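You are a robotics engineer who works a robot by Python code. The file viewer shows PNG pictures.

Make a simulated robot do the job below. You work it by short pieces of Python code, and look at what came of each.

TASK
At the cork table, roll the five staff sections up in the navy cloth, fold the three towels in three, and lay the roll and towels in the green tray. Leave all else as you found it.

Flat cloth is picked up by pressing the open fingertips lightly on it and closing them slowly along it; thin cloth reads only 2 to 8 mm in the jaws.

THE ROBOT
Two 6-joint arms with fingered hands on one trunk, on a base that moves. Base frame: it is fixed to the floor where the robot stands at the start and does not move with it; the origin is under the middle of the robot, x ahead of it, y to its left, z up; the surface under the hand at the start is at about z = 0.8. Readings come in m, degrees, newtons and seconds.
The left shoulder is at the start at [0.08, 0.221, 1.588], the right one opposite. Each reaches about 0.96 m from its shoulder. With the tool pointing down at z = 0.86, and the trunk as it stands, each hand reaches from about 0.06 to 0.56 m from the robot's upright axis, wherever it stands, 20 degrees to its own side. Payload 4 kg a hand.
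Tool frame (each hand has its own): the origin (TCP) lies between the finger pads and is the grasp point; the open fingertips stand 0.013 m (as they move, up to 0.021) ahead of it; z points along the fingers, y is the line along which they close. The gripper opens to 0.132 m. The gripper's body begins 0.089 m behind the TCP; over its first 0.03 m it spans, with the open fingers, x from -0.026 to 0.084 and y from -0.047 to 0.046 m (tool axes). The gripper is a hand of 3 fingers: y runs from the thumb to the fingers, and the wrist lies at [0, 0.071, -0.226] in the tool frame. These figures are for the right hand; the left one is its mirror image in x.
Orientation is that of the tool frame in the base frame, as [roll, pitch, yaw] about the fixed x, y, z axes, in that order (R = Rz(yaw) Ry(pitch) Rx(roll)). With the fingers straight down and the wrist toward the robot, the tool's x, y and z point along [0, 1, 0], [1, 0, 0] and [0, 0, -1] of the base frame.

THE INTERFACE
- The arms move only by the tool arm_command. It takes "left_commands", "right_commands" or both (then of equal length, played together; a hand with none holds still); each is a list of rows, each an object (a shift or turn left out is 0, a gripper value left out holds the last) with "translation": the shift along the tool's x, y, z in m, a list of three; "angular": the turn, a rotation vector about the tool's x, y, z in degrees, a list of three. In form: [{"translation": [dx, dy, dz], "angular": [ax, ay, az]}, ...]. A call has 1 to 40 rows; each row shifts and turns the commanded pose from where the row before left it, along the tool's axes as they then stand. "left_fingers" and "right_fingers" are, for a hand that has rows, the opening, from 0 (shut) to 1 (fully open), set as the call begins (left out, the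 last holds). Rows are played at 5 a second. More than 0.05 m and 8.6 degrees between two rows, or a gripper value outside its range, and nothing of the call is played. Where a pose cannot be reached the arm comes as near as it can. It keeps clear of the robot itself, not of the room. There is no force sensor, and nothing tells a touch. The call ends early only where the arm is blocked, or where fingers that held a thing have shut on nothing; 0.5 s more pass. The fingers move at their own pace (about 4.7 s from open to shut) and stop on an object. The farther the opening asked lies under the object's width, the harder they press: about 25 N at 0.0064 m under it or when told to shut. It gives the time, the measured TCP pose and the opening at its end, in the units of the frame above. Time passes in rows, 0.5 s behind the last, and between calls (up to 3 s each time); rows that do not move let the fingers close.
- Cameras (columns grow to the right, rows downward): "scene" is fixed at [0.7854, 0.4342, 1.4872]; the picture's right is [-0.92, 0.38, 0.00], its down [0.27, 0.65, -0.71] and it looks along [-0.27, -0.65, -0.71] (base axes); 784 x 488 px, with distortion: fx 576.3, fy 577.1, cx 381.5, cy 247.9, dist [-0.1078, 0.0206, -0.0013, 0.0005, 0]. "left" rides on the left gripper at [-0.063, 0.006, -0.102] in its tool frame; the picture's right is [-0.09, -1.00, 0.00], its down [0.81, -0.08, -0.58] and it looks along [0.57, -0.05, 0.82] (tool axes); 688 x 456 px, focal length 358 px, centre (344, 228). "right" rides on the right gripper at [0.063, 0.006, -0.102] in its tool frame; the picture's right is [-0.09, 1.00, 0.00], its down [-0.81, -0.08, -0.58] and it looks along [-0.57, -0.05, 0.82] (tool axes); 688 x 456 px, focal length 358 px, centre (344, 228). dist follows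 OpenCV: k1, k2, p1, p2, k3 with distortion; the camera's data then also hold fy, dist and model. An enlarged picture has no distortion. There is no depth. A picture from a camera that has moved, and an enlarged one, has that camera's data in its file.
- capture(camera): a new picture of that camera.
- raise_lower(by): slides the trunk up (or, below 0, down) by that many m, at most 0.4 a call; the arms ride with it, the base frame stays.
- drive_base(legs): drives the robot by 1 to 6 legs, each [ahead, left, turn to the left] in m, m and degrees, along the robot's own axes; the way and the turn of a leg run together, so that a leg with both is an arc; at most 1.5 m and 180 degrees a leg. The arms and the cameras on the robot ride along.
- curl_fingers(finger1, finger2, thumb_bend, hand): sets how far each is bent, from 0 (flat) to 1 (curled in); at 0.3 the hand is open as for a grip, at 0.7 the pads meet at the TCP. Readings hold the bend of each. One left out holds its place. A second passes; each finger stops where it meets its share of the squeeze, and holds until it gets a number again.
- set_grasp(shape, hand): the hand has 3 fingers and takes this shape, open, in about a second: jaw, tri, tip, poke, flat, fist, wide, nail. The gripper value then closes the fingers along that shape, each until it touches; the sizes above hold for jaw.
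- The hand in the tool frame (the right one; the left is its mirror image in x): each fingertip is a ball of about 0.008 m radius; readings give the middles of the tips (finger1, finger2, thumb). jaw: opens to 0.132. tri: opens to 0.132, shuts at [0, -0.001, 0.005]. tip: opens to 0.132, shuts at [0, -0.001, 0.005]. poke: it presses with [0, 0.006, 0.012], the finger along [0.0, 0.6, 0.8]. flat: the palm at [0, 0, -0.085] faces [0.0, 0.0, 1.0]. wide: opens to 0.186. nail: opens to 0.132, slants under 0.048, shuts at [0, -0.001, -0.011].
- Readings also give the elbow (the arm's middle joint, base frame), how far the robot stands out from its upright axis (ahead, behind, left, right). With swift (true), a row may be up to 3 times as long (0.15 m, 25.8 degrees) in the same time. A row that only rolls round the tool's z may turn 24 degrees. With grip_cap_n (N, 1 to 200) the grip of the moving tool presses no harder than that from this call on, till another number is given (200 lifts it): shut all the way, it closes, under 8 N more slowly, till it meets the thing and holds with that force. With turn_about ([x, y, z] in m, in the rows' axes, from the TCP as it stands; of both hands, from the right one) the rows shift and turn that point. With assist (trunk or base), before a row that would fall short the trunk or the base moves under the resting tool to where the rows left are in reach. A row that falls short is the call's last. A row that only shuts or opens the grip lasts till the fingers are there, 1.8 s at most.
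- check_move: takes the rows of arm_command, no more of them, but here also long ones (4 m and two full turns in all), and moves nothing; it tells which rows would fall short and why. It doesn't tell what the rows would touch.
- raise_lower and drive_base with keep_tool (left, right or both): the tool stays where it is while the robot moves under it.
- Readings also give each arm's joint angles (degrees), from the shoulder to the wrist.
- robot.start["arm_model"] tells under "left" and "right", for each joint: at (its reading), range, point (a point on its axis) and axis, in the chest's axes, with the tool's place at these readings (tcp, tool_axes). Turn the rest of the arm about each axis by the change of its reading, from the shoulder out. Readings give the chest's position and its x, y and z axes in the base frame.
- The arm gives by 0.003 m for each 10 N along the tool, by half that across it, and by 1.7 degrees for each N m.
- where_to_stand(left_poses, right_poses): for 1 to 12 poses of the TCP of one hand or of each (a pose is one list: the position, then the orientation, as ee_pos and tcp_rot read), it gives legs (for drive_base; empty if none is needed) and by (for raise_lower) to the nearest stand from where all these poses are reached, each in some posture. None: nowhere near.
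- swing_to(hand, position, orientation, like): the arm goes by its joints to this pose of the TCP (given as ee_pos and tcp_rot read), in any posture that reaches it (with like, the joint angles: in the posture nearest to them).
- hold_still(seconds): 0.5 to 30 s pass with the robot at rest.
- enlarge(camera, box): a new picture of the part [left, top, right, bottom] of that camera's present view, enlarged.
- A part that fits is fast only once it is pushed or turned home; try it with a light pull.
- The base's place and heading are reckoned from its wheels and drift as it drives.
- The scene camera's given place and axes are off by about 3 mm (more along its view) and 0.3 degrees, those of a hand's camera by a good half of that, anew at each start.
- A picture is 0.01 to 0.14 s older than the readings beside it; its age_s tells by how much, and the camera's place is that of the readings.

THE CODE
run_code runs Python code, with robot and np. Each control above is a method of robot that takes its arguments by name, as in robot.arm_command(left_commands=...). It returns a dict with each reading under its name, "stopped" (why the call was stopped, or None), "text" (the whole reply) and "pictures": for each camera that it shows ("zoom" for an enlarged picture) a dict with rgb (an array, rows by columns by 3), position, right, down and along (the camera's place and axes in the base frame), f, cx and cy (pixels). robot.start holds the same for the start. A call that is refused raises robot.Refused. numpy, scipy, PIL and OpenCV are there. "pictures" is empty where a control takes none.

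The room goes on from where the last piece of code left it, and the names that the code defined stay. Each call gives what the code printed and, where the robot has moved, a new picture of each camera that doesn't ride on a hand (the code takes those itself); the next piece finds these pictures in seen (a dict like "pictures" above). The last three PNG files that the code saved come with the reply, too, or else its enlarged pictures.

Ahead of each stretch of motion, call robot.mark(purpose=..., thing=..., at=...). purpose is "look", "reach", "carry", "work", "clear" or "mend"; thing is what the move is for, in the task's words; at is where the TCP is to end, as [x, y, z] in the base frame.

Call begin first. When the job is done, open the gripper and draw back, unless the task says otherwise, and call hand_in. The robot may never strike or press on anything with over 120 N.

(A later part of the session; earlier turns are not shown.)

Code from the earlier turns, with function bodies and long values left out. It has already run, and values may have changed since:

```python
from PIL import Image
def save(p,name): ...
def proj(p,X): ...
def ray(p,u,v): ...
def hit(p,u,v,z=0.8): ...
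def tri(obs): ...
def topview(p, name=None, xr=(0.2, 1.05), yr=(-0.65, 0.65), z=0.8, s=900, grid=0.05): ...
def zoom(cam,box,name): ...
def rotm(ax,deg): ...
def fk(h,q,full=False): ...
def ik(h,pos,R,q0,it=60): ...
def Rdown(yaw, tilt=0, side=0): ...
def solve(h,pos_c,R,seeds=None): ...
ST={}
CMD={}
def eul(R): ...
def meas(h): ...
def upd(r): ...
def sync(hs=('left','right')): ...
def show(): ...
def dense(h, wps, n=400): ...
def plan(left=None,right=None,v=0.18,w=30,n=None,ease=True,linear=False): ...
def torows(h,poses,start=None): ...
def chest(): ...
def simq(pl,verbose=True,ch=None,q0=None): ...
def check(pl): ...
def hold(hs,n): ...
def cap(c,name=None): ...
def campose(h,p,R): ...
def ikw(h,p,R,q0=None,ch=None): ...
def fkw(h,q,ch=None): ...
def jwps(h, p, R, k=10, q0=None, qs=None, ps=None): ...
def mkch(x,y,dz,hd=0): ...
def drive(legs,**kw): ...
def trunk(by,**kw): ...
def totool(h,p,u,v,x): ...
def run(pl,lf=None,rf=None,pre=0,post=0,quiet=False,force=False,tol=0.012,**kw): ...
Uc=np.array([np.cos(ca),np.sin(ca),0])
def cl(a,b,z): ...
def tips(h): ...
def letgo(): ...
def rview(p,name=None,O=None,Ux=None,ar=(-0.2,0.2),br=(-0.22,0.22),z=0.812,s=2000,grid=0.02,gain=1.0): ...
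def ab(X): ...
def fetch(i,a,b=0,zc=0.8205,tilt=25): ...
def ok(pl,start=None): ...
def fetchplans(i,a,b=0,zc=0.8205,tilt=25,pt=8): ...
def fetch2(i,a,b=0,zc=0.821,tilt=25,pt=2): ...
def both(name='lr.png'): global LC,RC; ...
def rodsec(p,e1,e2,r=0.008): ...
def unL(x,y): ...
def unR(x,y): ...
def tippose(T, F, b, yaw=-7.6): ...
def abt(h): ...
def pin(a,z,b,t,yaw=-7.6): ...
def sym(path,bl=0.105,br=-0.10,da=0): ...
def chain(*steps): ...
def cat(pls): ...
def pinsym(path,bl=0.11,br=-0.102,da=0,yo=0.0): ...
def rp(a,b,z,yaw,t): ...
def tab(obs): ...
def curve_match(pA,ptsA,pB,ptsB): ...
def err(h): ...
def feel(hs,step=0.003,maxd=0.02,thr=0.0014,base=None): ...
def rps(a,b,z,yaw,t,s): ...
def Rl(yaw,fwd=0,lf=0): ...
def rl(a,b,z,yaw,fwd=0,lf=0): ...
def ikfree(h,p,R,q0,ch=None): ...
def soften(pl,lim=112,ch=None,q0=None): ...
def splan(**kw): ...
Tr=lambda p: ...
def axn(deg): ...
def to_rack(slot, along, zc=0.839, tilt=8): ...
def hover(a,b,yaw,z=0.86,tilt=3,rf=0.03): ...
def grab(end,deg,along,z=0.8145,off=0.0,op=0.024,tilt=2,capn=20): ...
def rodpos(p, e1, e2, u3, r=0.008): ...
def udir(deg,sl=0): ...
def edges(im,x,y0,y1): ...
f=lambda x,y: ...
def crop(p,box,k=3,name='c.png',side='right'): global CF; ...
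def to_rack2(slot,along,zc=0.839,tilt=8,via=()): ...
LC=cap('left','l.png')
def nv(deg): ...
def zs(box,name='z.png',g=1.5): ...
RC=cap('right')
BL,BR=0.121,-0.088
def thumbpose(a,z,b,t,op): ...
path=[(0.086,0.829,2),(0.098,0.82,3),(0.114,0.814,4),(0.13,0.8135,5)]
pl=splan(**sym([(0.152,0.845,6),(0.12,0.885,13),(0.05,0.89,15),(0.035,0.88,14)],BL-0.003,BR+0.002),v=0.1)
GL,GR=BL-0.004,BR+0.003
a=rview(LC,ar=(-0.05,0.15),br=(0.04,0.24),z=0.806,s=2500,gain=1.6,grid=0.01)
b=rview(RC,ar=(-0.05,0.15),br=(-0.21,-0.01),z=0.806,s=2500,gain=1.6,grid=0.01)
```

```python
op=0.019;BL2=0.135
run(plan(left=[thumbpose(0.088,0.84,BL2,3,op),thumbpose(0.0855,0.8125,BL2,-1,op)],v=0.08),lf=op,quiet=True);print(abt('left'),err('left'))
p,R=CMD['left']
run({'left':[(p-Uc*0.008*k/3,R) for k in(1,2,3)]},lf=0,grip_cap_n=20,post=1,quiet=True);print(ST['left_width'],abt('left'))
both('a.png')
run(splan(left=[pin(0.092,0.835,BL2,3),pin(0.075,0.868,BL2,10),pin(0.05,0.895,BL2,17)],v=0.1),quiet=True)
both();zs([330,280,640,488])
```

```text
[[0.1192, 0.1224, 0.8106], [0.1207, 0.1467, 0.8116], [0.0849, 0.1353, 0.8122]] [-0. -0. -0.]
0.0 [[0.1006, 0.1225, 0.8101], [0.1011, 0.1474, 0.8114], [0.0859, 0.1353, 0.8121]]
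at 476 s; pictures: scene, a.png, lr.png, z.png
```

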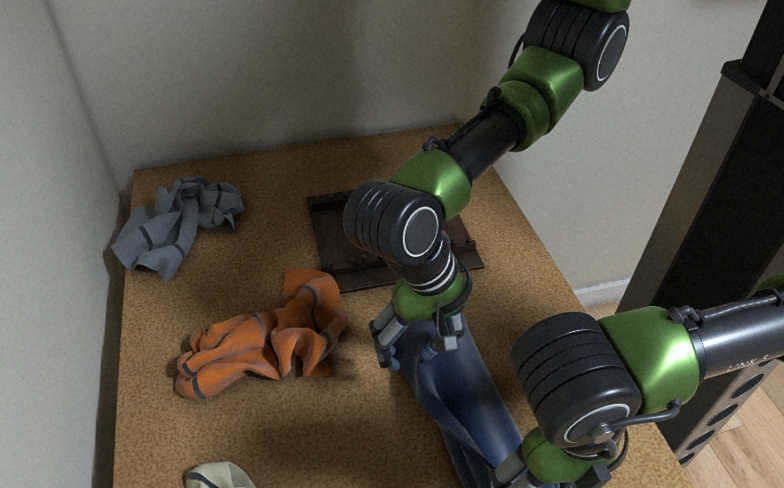

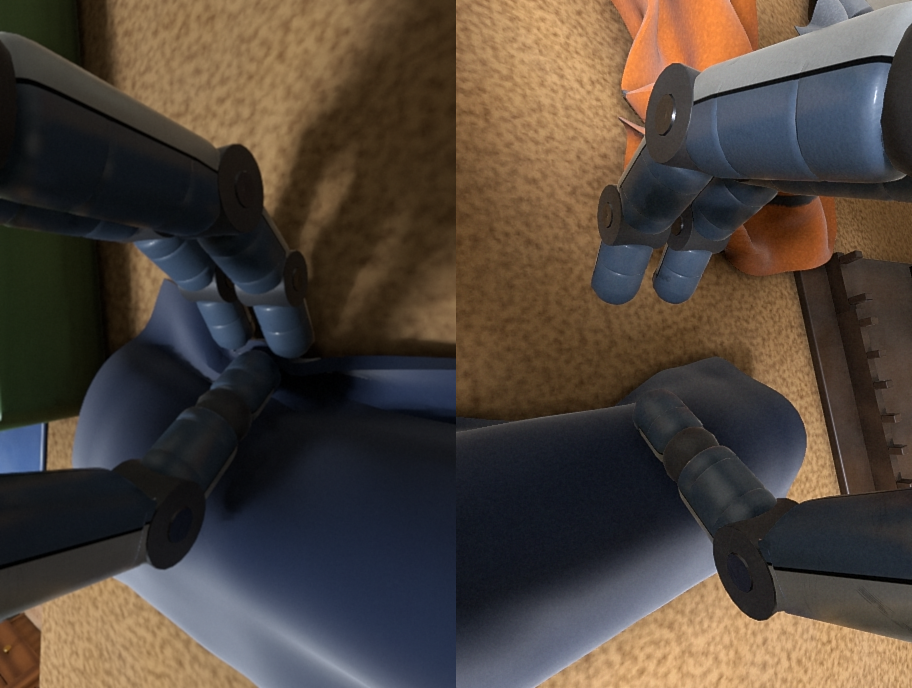

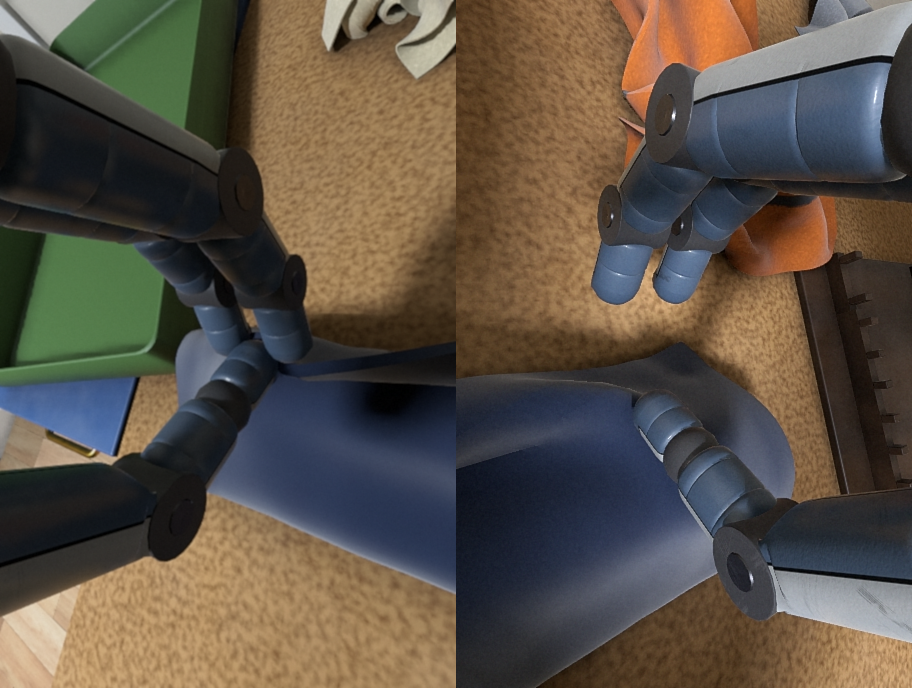

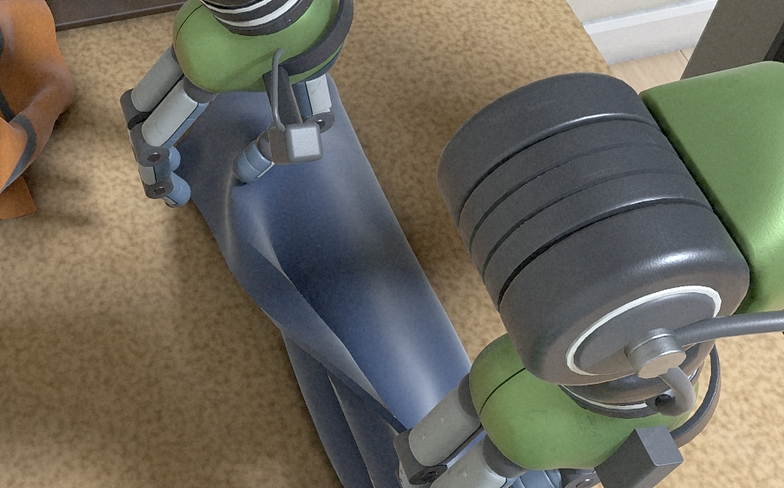

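```python
Z=zoom('scene',[330,280,640,488],'z.png')
cr=[unR(*p) for p in [(457,374),(510,371),(560,372),(600,368),(640,358),(682,343),(710,362),(745,385)]]
cs=[(400,440),(340,375),(285,325),(262,307),(240,285),(222,262),(205,235),(190,205),(183,185)]
def cmatch(p1,c1,p2,c2):
    c2=np.array(c2,float);t=np.linspace(0,len(c2)-1,300);d=np.stack([np.interp(t,range(len(c2)),c2[:,i]) for i in(0,1)],1)
    out=[]
    for u in c1:
        best=min(((tri([(p1,*u),(p2,*v)])) for v in d),key=lambda r:max(r[1]))
        out.append((ab(best[0]).round(3).tolist(),round(max(best[1]),4)))
    return out
for r in cmatch(RC,cr,Z,cs): print(r)
```

```text
([0.103, -0.03, 0.839], 0.0001)
([0.103, -0.048, 0.825], 0.0001)
([0.102, -0.073, 0.802], 0.0)
([0.103, -0.099, 0.787], 0.0)
([0.105, -0.124, 0.786], 0.0)
([0.109, -0.129, 0.813], 0.0077)
([0.102, -0.135, 0.815], 0.016)
([0.103, -0.088, 0.887], 0.025)
at 476 s; pictures: z.png
```

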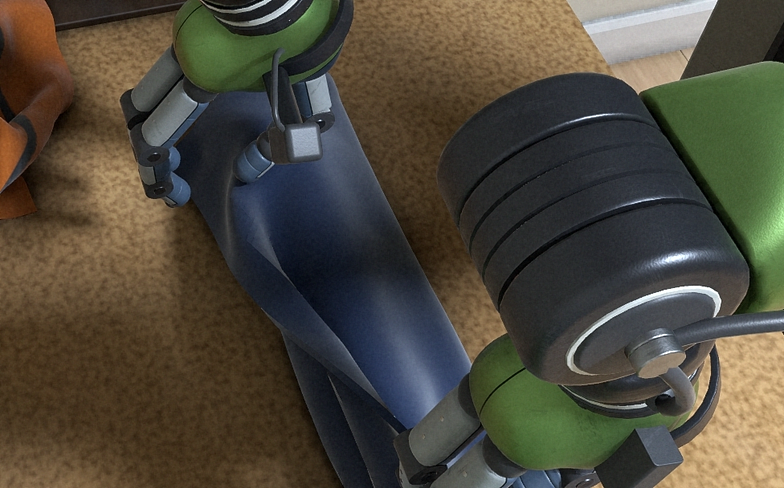

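```python
run(plan(right=[thumbpose(0.088,0.845,BR,4,op),thumbpose(0.0855,0.8118,BR,-1,op)],v=0.08),rf=op,quiet=True);print(abt('right'),err('right'));both('a.png')
p,R=CMD['right']
run({'right':[(p-Uc*0.008*k/3,R) for k in(1,2,3)]},rf=0,grip_cap_n=20,post=1,quiet=True);print(ST['right_width'],abt('right'))
both()
```

```text
[[0.1215, -0.0742, 0.8115], [0.1217, -0.0991, 0.8106], [0.0873, -0.0869, 0.8129]] [0.001 0.001 0.001]
0.0 [[0.0981, -0.0747, 0.8108], [0.0988, -0.0978, 0.8109], [0.0913, -0.0864, 0.8132]]
at 480 s; pictures: scene, a.png, lr.png
```

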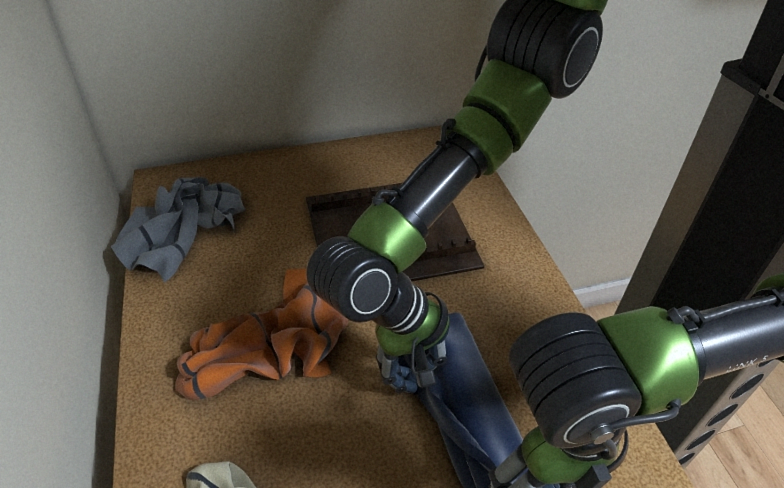

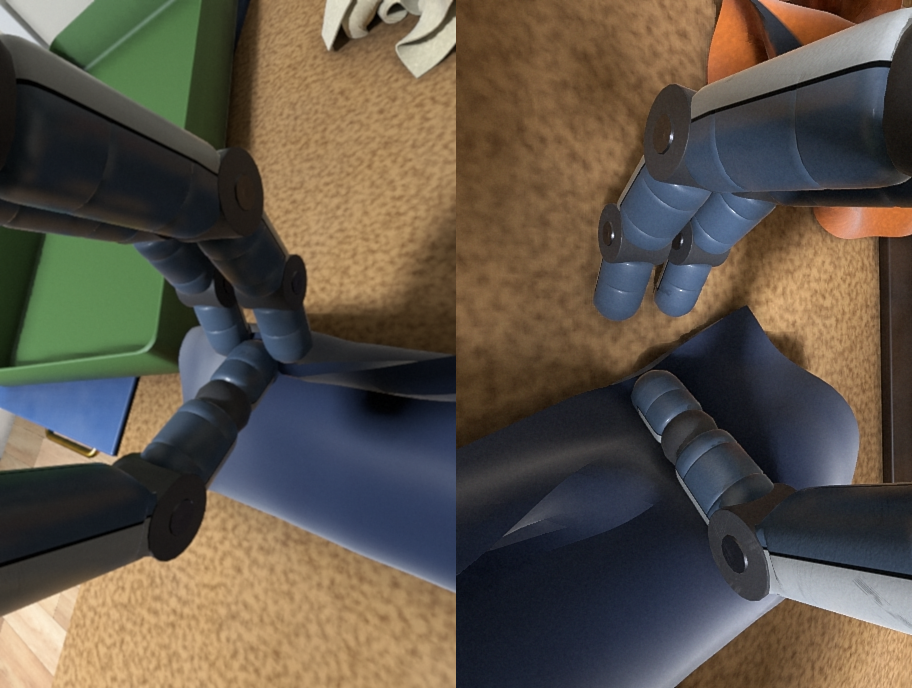

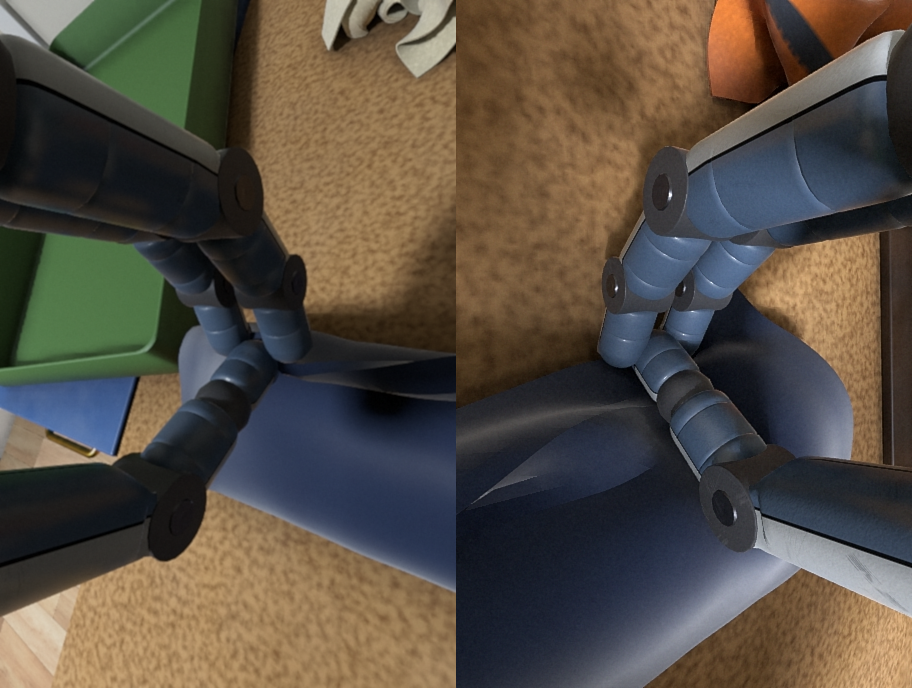

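```python
BR2=-0.12;op=0.025
run(plan(right=[thumbpose(0.088,0.828,-0.095,2,op),thumbpose(0.08,0.834,BR2+0.004,3,op)],n=4),rf=op,quiet=True)
RC=cap('right');rview(RC,'v.png',ar=(0.02,0.15),br=(-0.19,-0.06),z=0.805,s=4000,gain=1.7,grid=0.01);print(abt('right'))
```

```text
[[0.1204, -0.103, 0.8351], [0.1227, -0.1267, 0.835], [0.0793, -0.1148, 0.8332]]
at 482 s; pictures: scene, v.png
```

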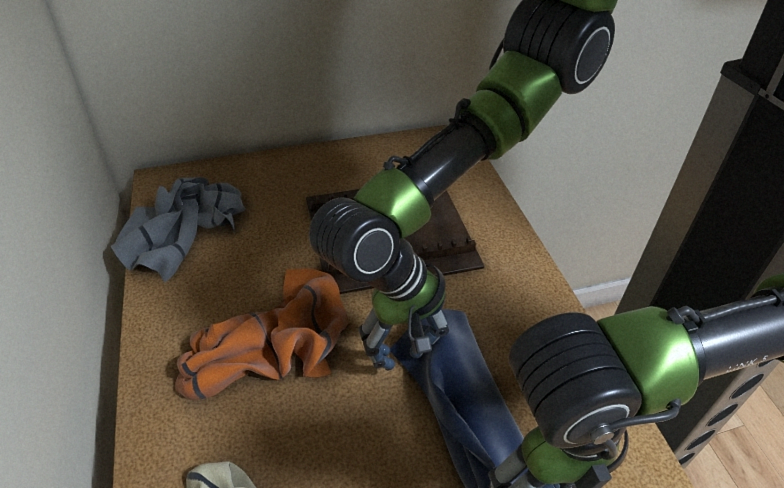

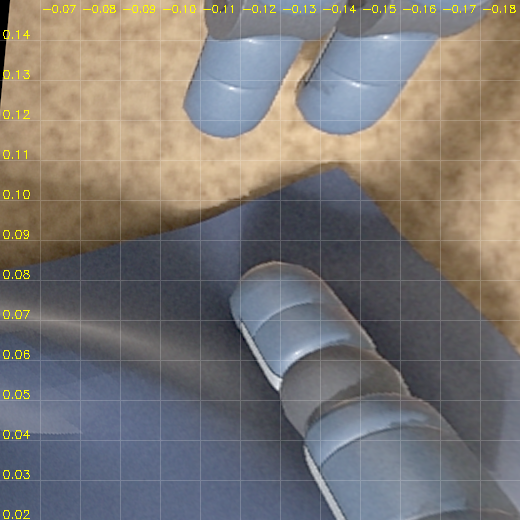

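```python
BR2=-0.129
run(plan(right=[thumbpose(0.078,0.825,BR2,1,op),thumbpose(0.077,0.812,BR2,-2,op)],n=4),quiet=True);print(abt('right'),err('right'))
p,R=CMD['right']
run({'right':[(p-Uc*0.008*k/3,R) for k in(1,2,3)]},rf=0,grip_cap_n=20,post=1,quiet=True);print(ST['right_width'],abt('right'))
both()
```

```text
[[0.1174, -0.1158, 0.8139], [0.1197, -0.1395, 0.8135], [0.0783, -0.1281, 0.8165]] [0.001 0.001 0.004]
0.0061 [[0.0959, -0.1164, 0.8125], [0.0966, -0.1405, 0.8131], [0.0766, -0.128, 0.8148]]
at 485 s; pictures: scene, lr.png
```

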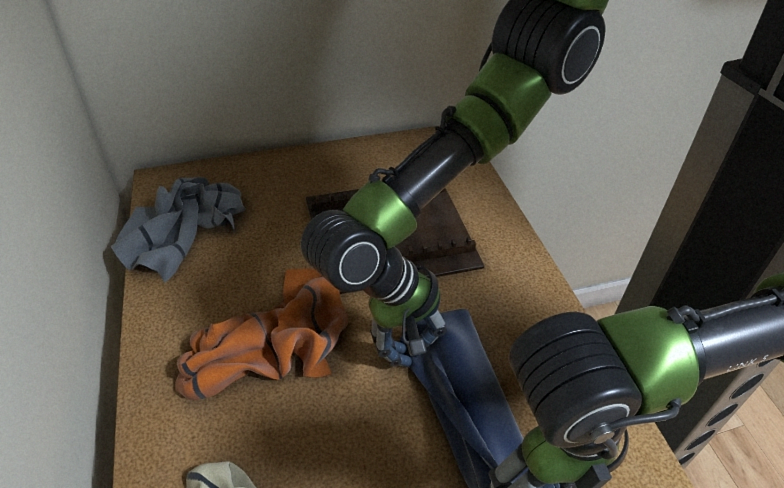

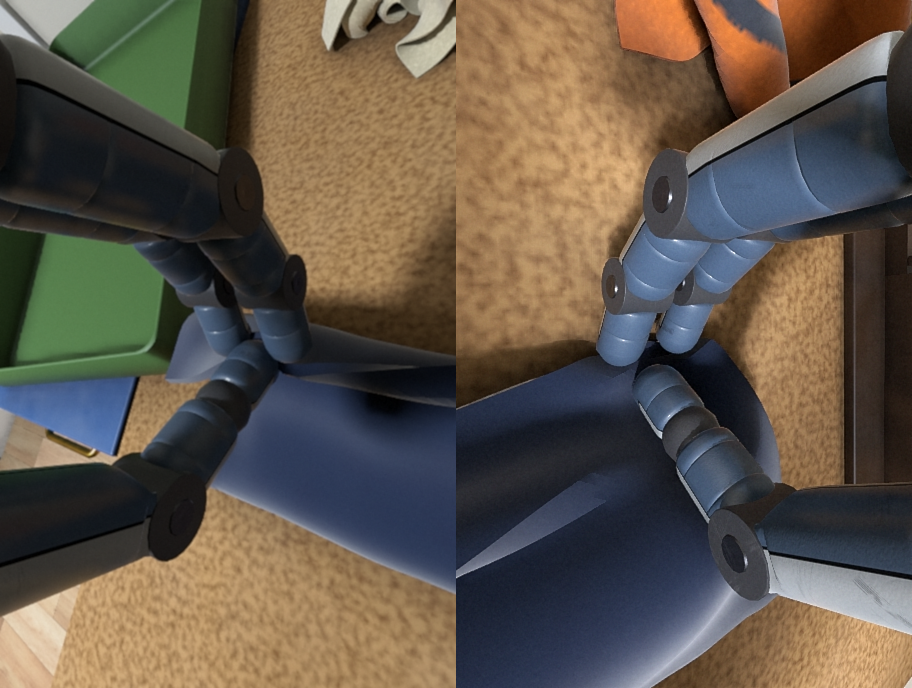

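```python
BR2=-0.143
run(splan(right=[pin(0.085,0.838,-0.132,3),pin(0.072,0.868,-0.138,10),pin(0.05,0.895,BR2,17)],v=0.1),quiet=True)
both('a.png');print(ST['right_width'])
path=[(0.01,0.915,22),(-0.045,0.912,23),(-0.10,0.885,22)]
pl=plan(left=[pin(a,z,BL2,t) for a,z,t in path],right=[pin(a,z,BR2,t) for a,z,t in path],v=0.12)
if ST['right_width']>-1: run(pl,quiet=True)
both();zs([330,280,640,488])
```

```text
0.0038
at 491 s; pictures: scene, a.png, lr.png, z.png
```

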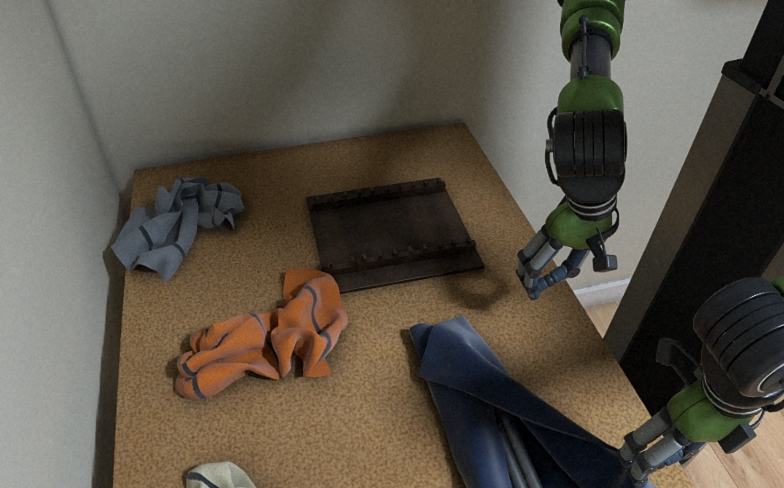

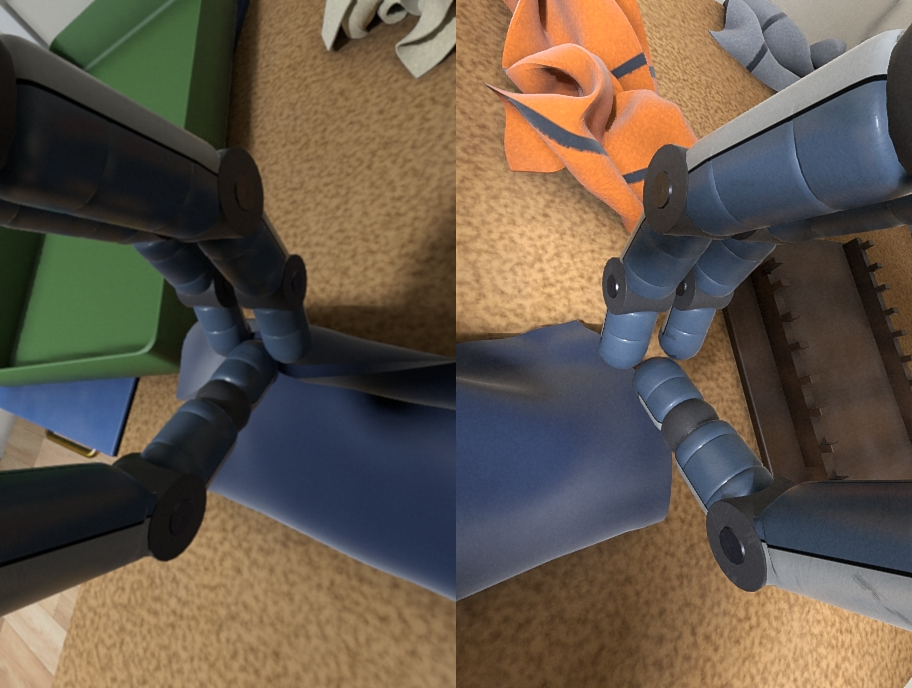

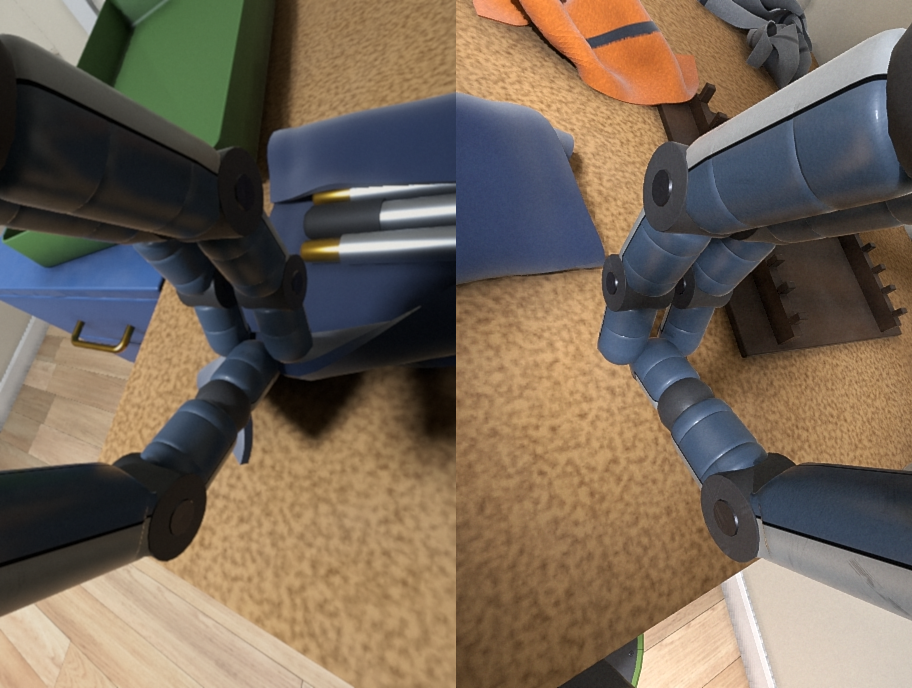

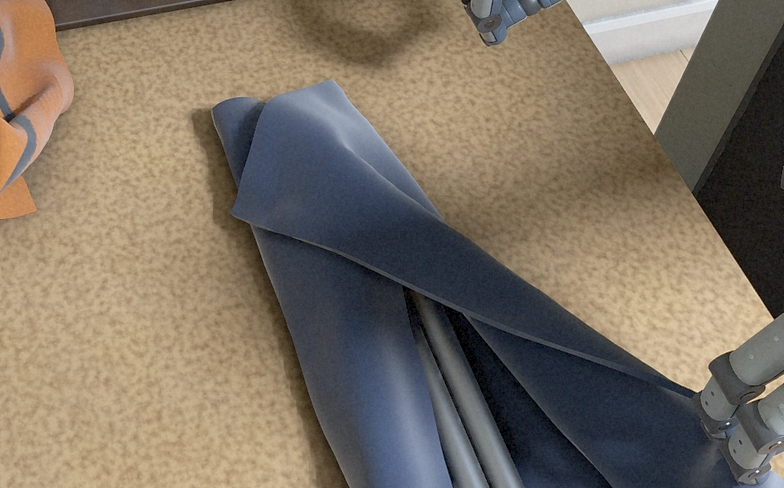

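```python
Z=zoom('scene',[330,280,640,488],'z.png')
for z in(0.83,0.84,0.85,0.86):
    C=ab(hit(Z,231,213,z));print(z,C.round(3),np.linalg.norm(C-np.array([-0.10,0.135,0.88])).round(3),[ab(hit(Z,*p,z)).round(3)[:2].tolist() for p in[(330,252),(410,288),(470,316),(600,360)]])
rview(Z,'v1.png',ar=(-0.14,0.12),br=(-0.2,0.14),s=2600,z=0.825,gain=1.8,grid=0.01)
rview(LC,'v2.png',ar=(-0.14,0.12),br=(0.02,0.24),s=2600,z=0.815,gain=1.5,grid=0.01)
```

```text
0.83 [ 0.092 -0.083  0.83 ] 0.295 [[0.045, -0.043], [0.009, -0.01], [-0.016, 0.015], [-0.073, 0.056]]
0.84 [ 0.095 -0.077  0.84 ] 0.29 [[0.048, -0.038], [0.013, -0.005], [-0.012, 0.019], [-0.068, 0.06]]
0.85 [ 0.097 -0.071  0.85 ] 0.286 [[0.051, -0.032], [0.017, -0.0], [-0.008, 0.024], [-0.063, 0.064]]
0.86 [ 0.099 -0.065  0.86 ] 0.283 [[0.054, -0.027], [0.02, 0.005], [-0.004, 0.028], [-0.058, 0.068]]
at 491 s; pictures: z.png, v1.png, v2.png
```

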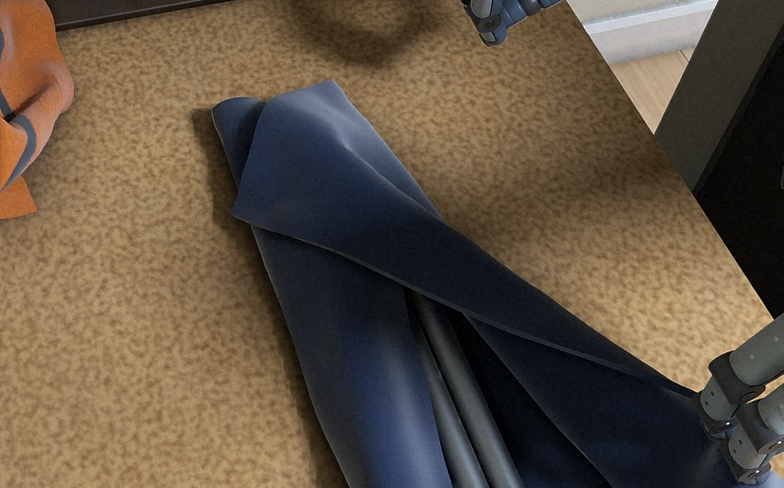

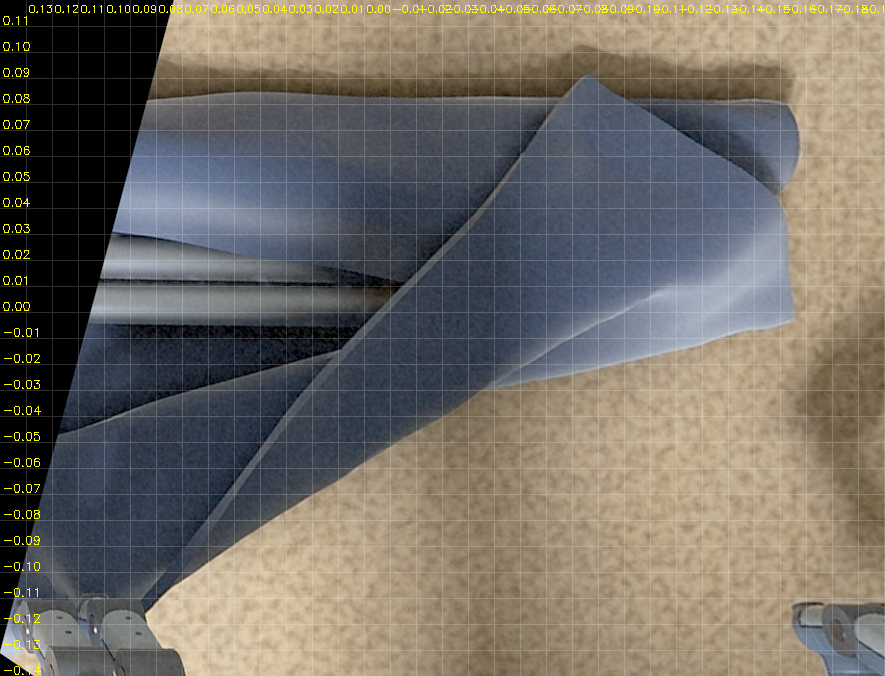

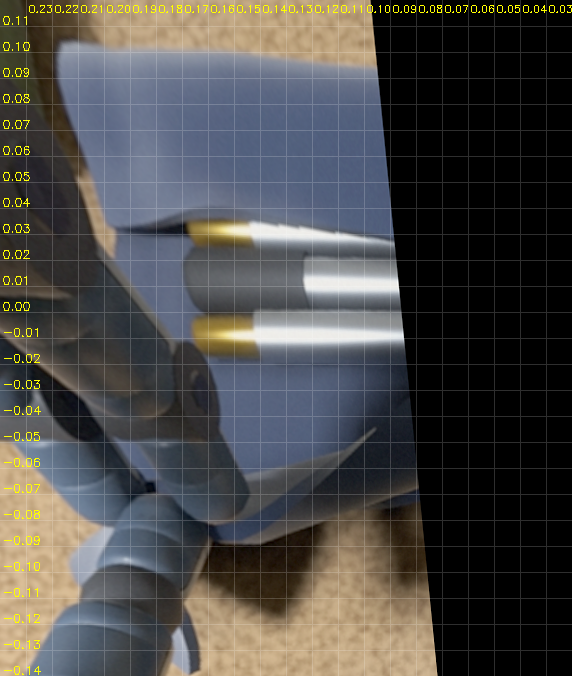

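```python
robot.mark(purpose='mend',thing='navy cloth',at=cl(-0.16,-0.135,0.82).tolist())
def tp(a,b,z,yaw,fwd=0,lf=0):
    R=Rl(yaw,fwd,lf);return (cl(a,b,z)-R[:,2]*0.005,R)
st=[dict(right=[tp(-0.03,-0.09,0.915,-25,20),tp(0.015,0.02,0.895,-48,14),tp(0.008,0.038,0.86,-52,7),tp(0.002,0.038,0.832,-52,3)],v=0.15)]
pl=splan(**st[0]);print(ok(pl))
run(pl,quiet=True);both('a.png');zs([330,280,640,488],'z0.png')
```

```text
OK
at 495 s; pictures: scene, a.png, z0.png
```

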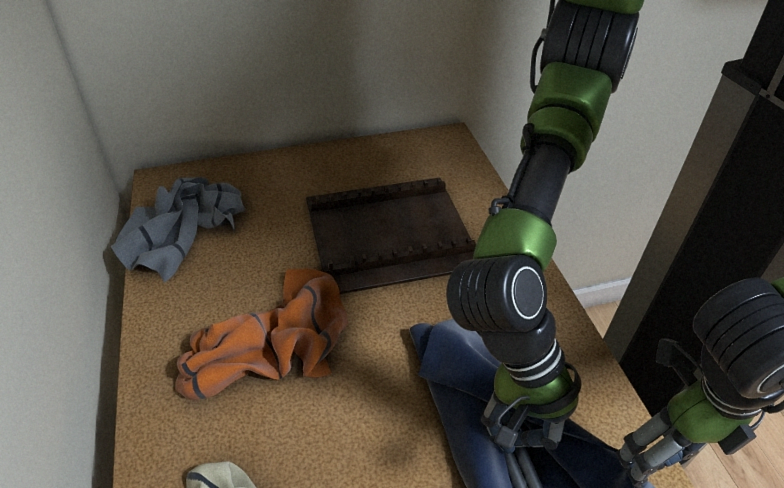

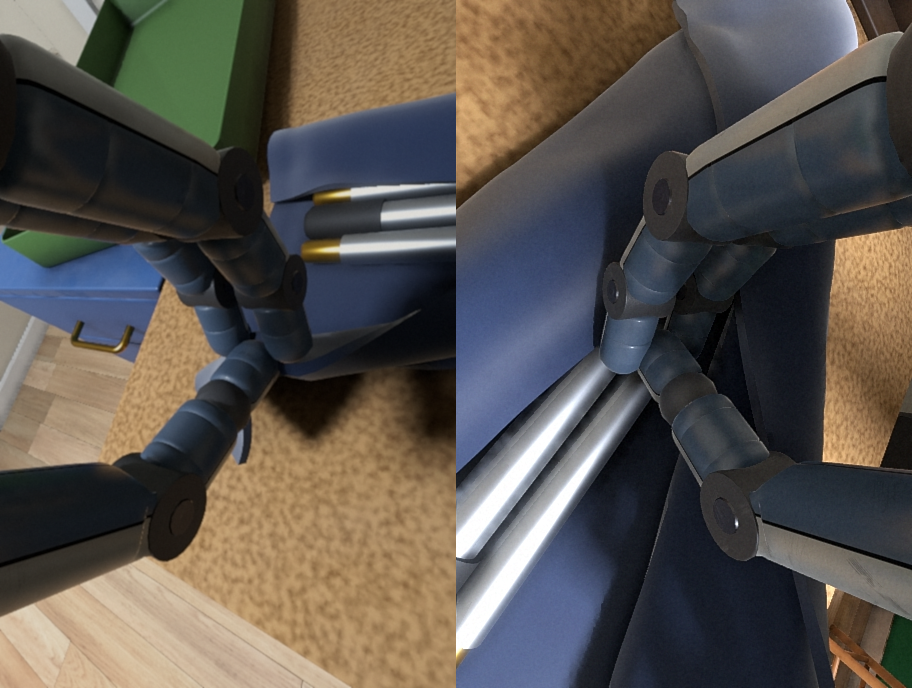

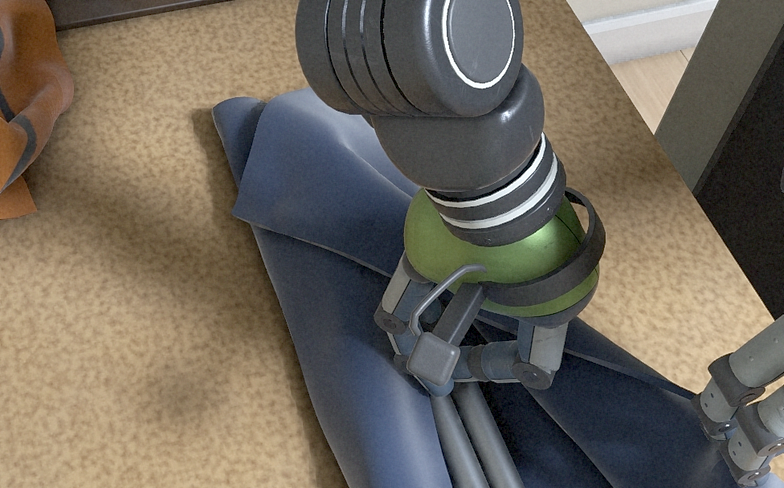

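```python
pr=[tp(-0.025,0.012,0.829,-55,3),tp(-0.05,-0.03,0.817,-60,1),tp(-0.088,-0.075,0.8148,-64,0),tp(-0.13,-0.112,0.8145,-66,0),tp(-0.168,-0.135,0.8145,-66,0)]
plf=[pin(-0.102,0.884,BL2,22),pin(-0.108,0.878,BL2,21),pin(-0.124,0.856,BL2,19),pin(-0.138,0.834,BL2,16),pin(-0.143,0.823,BL2,14)]
pl=splan(left=plf,right=pr,v=0.1);print(ok(pl));simq(pl)
run(pl,quiet=True);both();zs([330,280,640,488])
```

```text
OK
left n 16 maxerr 0.0001@8 qmin [ -9. -35.   0. 102.   0. -97.   1.] qmax [ -9. -32.   0. 114.   0. -95.   1.] maxstep 1.0 end elbow/wrist [[0.09, 0.36, 1.22], [0.39, 0.31, 1.06]]
right n 16 maxerr 0.0001@0 qmin [-47. -32.   0.  74.  39. -74.  83.] qmax [-39.   2.   0.  98.  45. -57.  91.] maxstep 3.0 end elbow/wrist [[0.14, -0.23, 1.22], [0.34, -0.02, 1.05]]
at 498 s; pictures: scene, lr.png, z.png
```

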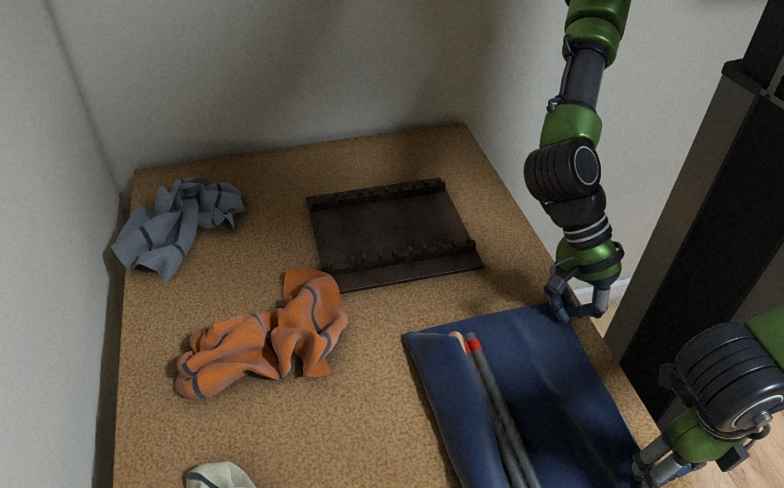

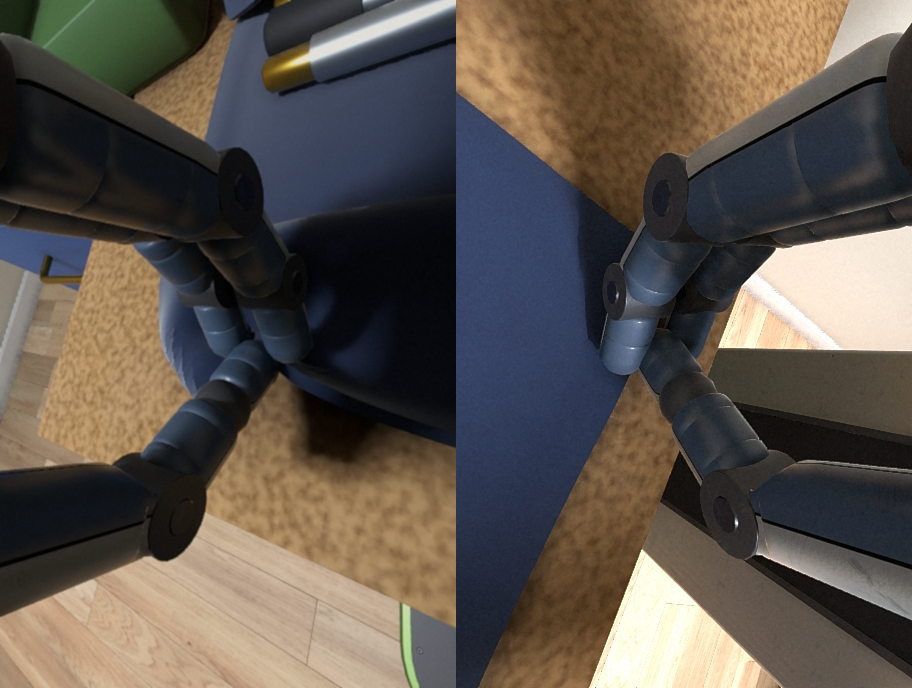

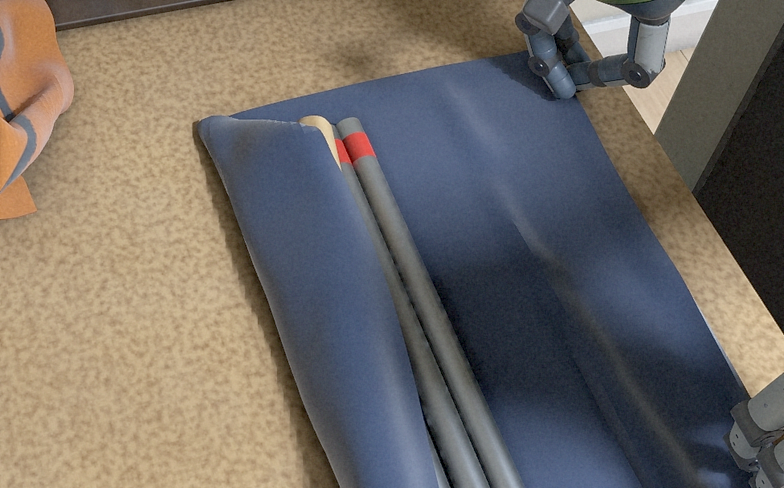

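```python
run(plan(left=[pin(-0.166,0.82,BL2,12)],n=3),quiet=True)
robot.mark(purpose='mend',thing='navy cloth',at=cl(0.025,BL,0.84).tolist())
run(plan(left=[pin(-0.174,0.82,BL2,9)],right=[tp(-0.168,-0.135,0.835,-60,3)],n=4,ease=False),lf=0.03,rf=0.03,quiet=True)
pl=splan(left=[pin(-0.177,0.845,BL2,9),rp(-0.1,0.128,0.885,-7.6,14),rp(0.02,BL,0.885,-7.6,14)],right=[tp(-0.155,-0.128,0.862,-48,8),rp(-0.09,-0.105,0.888,-25,14),rp(0.02,BR,0.885,-7.6,14)],v=0.18)
run(pl,quiet=True);both()
a=rview(LC,ar=(-0.04,0.11),br=(0.05,0.23),z=0.825,s=2800,gain=1.6,grid=0.01);b=rview(RC,ar=(-0.04,0.11),br=(-0.19,-0.01),z=0.825,s=2800,gain=1.6,grid=0.01)
Image.fromarray(np.hstack([a[:420],b[:420]])).save('tl.png');zs([330,280,640,488])
```

```text
at 504 s; pictures: scene, lr.png, tl.png, z.png
```

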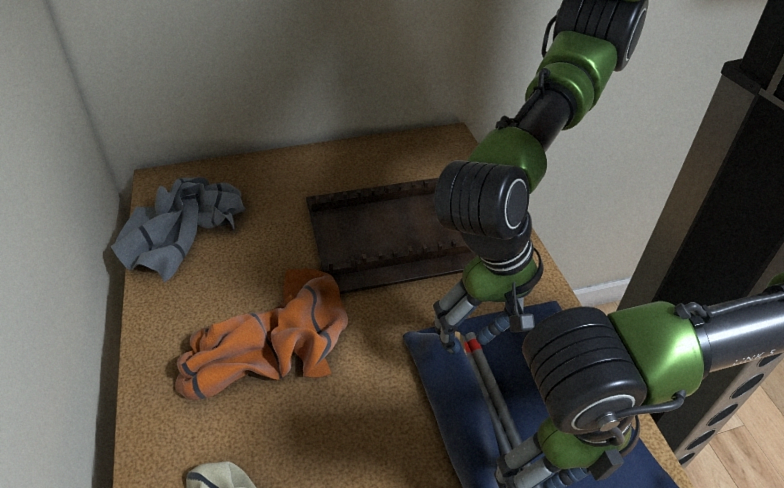

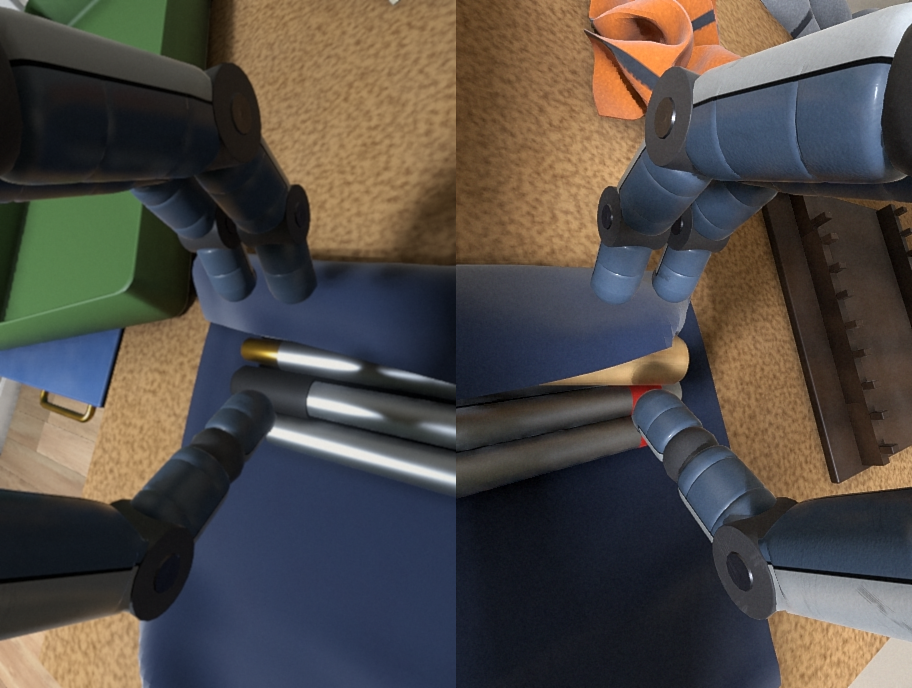

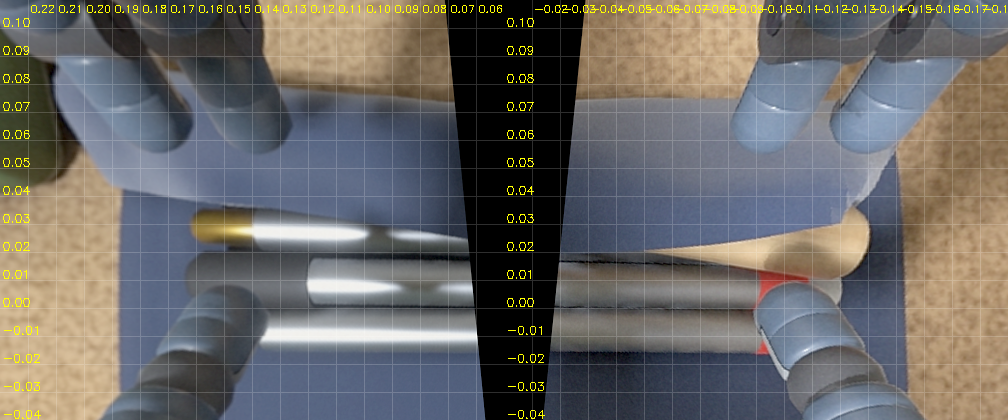

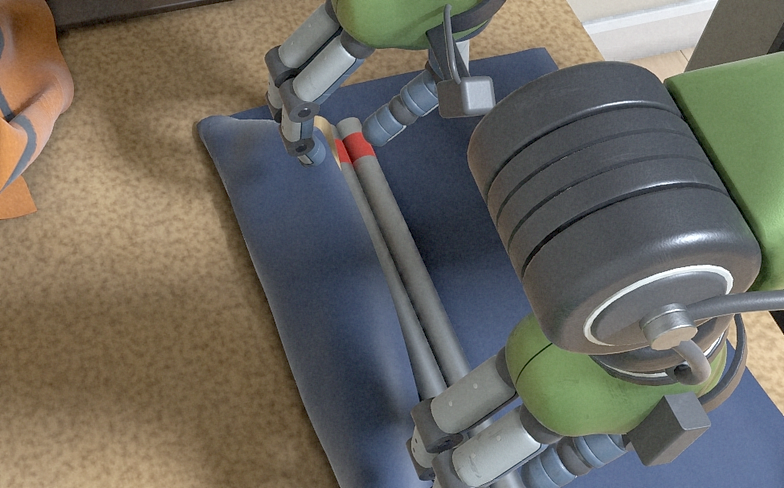

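```python
b_=BR+0.003
P0,o0=tippose((-0.012,0.8295),(0.064,0.843),b_)
run(plan(right=[(P0[0]+[0,0,0.025],P0[1]),P0],n=7),rf=o0,quiet=True);print(o0,abt('right'),err('right'));RC=cap('right');a=np.rot90(RC['rgb'],1)
P1,o1=tippose((-0.010,0.8295),(0.038,0.849),b_)
run(plan(right=[P1],n=4,ease=False),rf=o1,grip_cap_n=12,quiet=True);print(o1,abt('right'),err('right'));RC=cap('right');b=np.rot90(RC['rgb'],1)
Image.fromarray(np.hstack([a,b])).save('lr.png');zs([380,290,560,430])
```

```text
0.061189701385612305 [[0.065, -0.0718, 0.8402], [0.0645, -0.096, 0.8415], [-0.0111, -0.0836, 0.8304]] [ 0.002  0.001 -0.   ]
0.03580974811751162 [[0.0388, -0.0714, 0.8499], [0.0388, -0.0947, 0.8496], [-0.0103, -0.0829, 0.8296]] [0.001 0.002 0.001]
at 509 s; pictures: scene, lr.png, z.png
```

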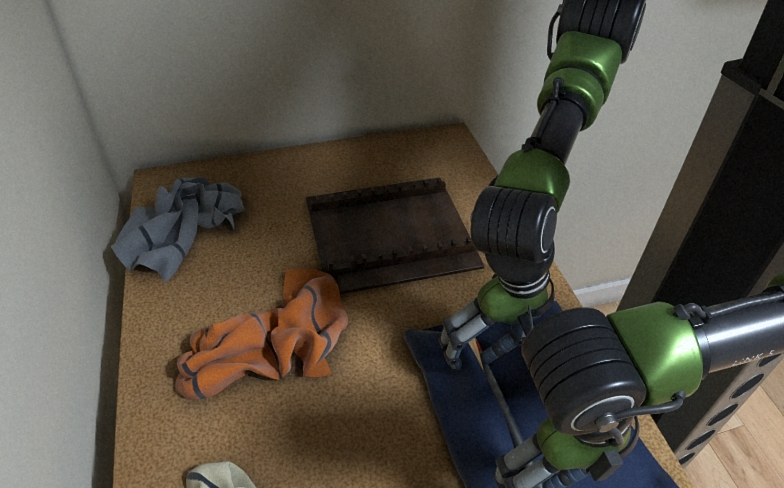

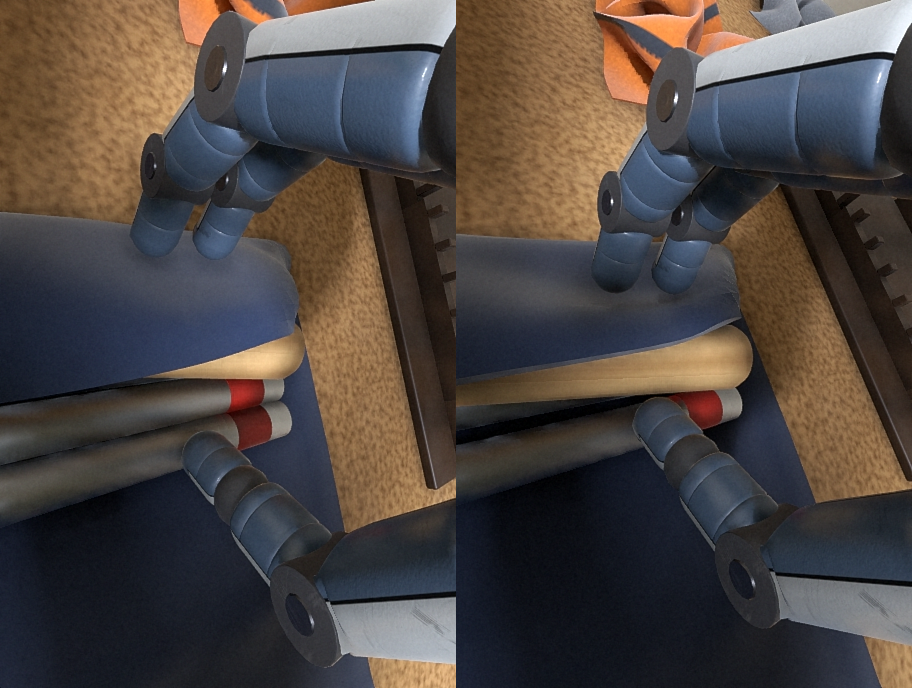

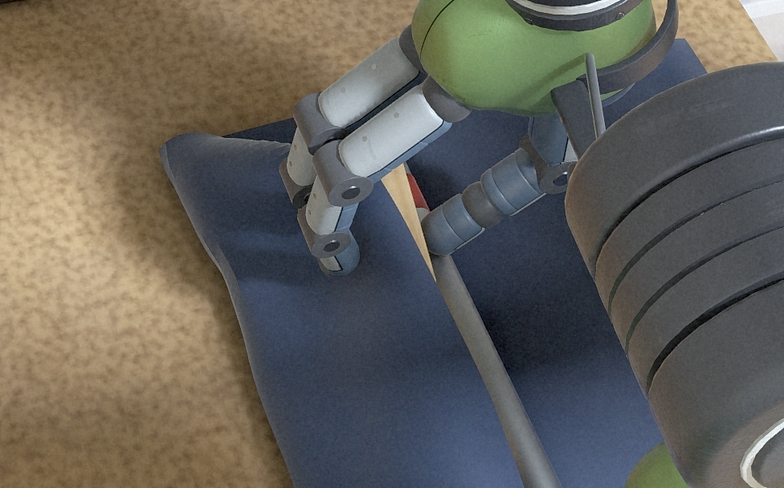

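```python
P2_,o2=tippose((-0.002,0.8315),(0.017,0.8525),b_)
print(o2)
run(plan(right=[P2_],n=6,ease=False),rf=o2,grip_cap_n=8,quiet=True);print(ST['right_width'],abt('right'),err('right'));both();zs([380,290,560,430])
```

```text
0.012319604517012608
0.0209 [[0.0235, -0.0718, 0.858], [0.0224, -0.0949, 0.8572], [-0.0051, -0.0832, 0.829]] [0.001 0.002 0.001]
at 511 s; pictures: scene, lr.png, z.png
```

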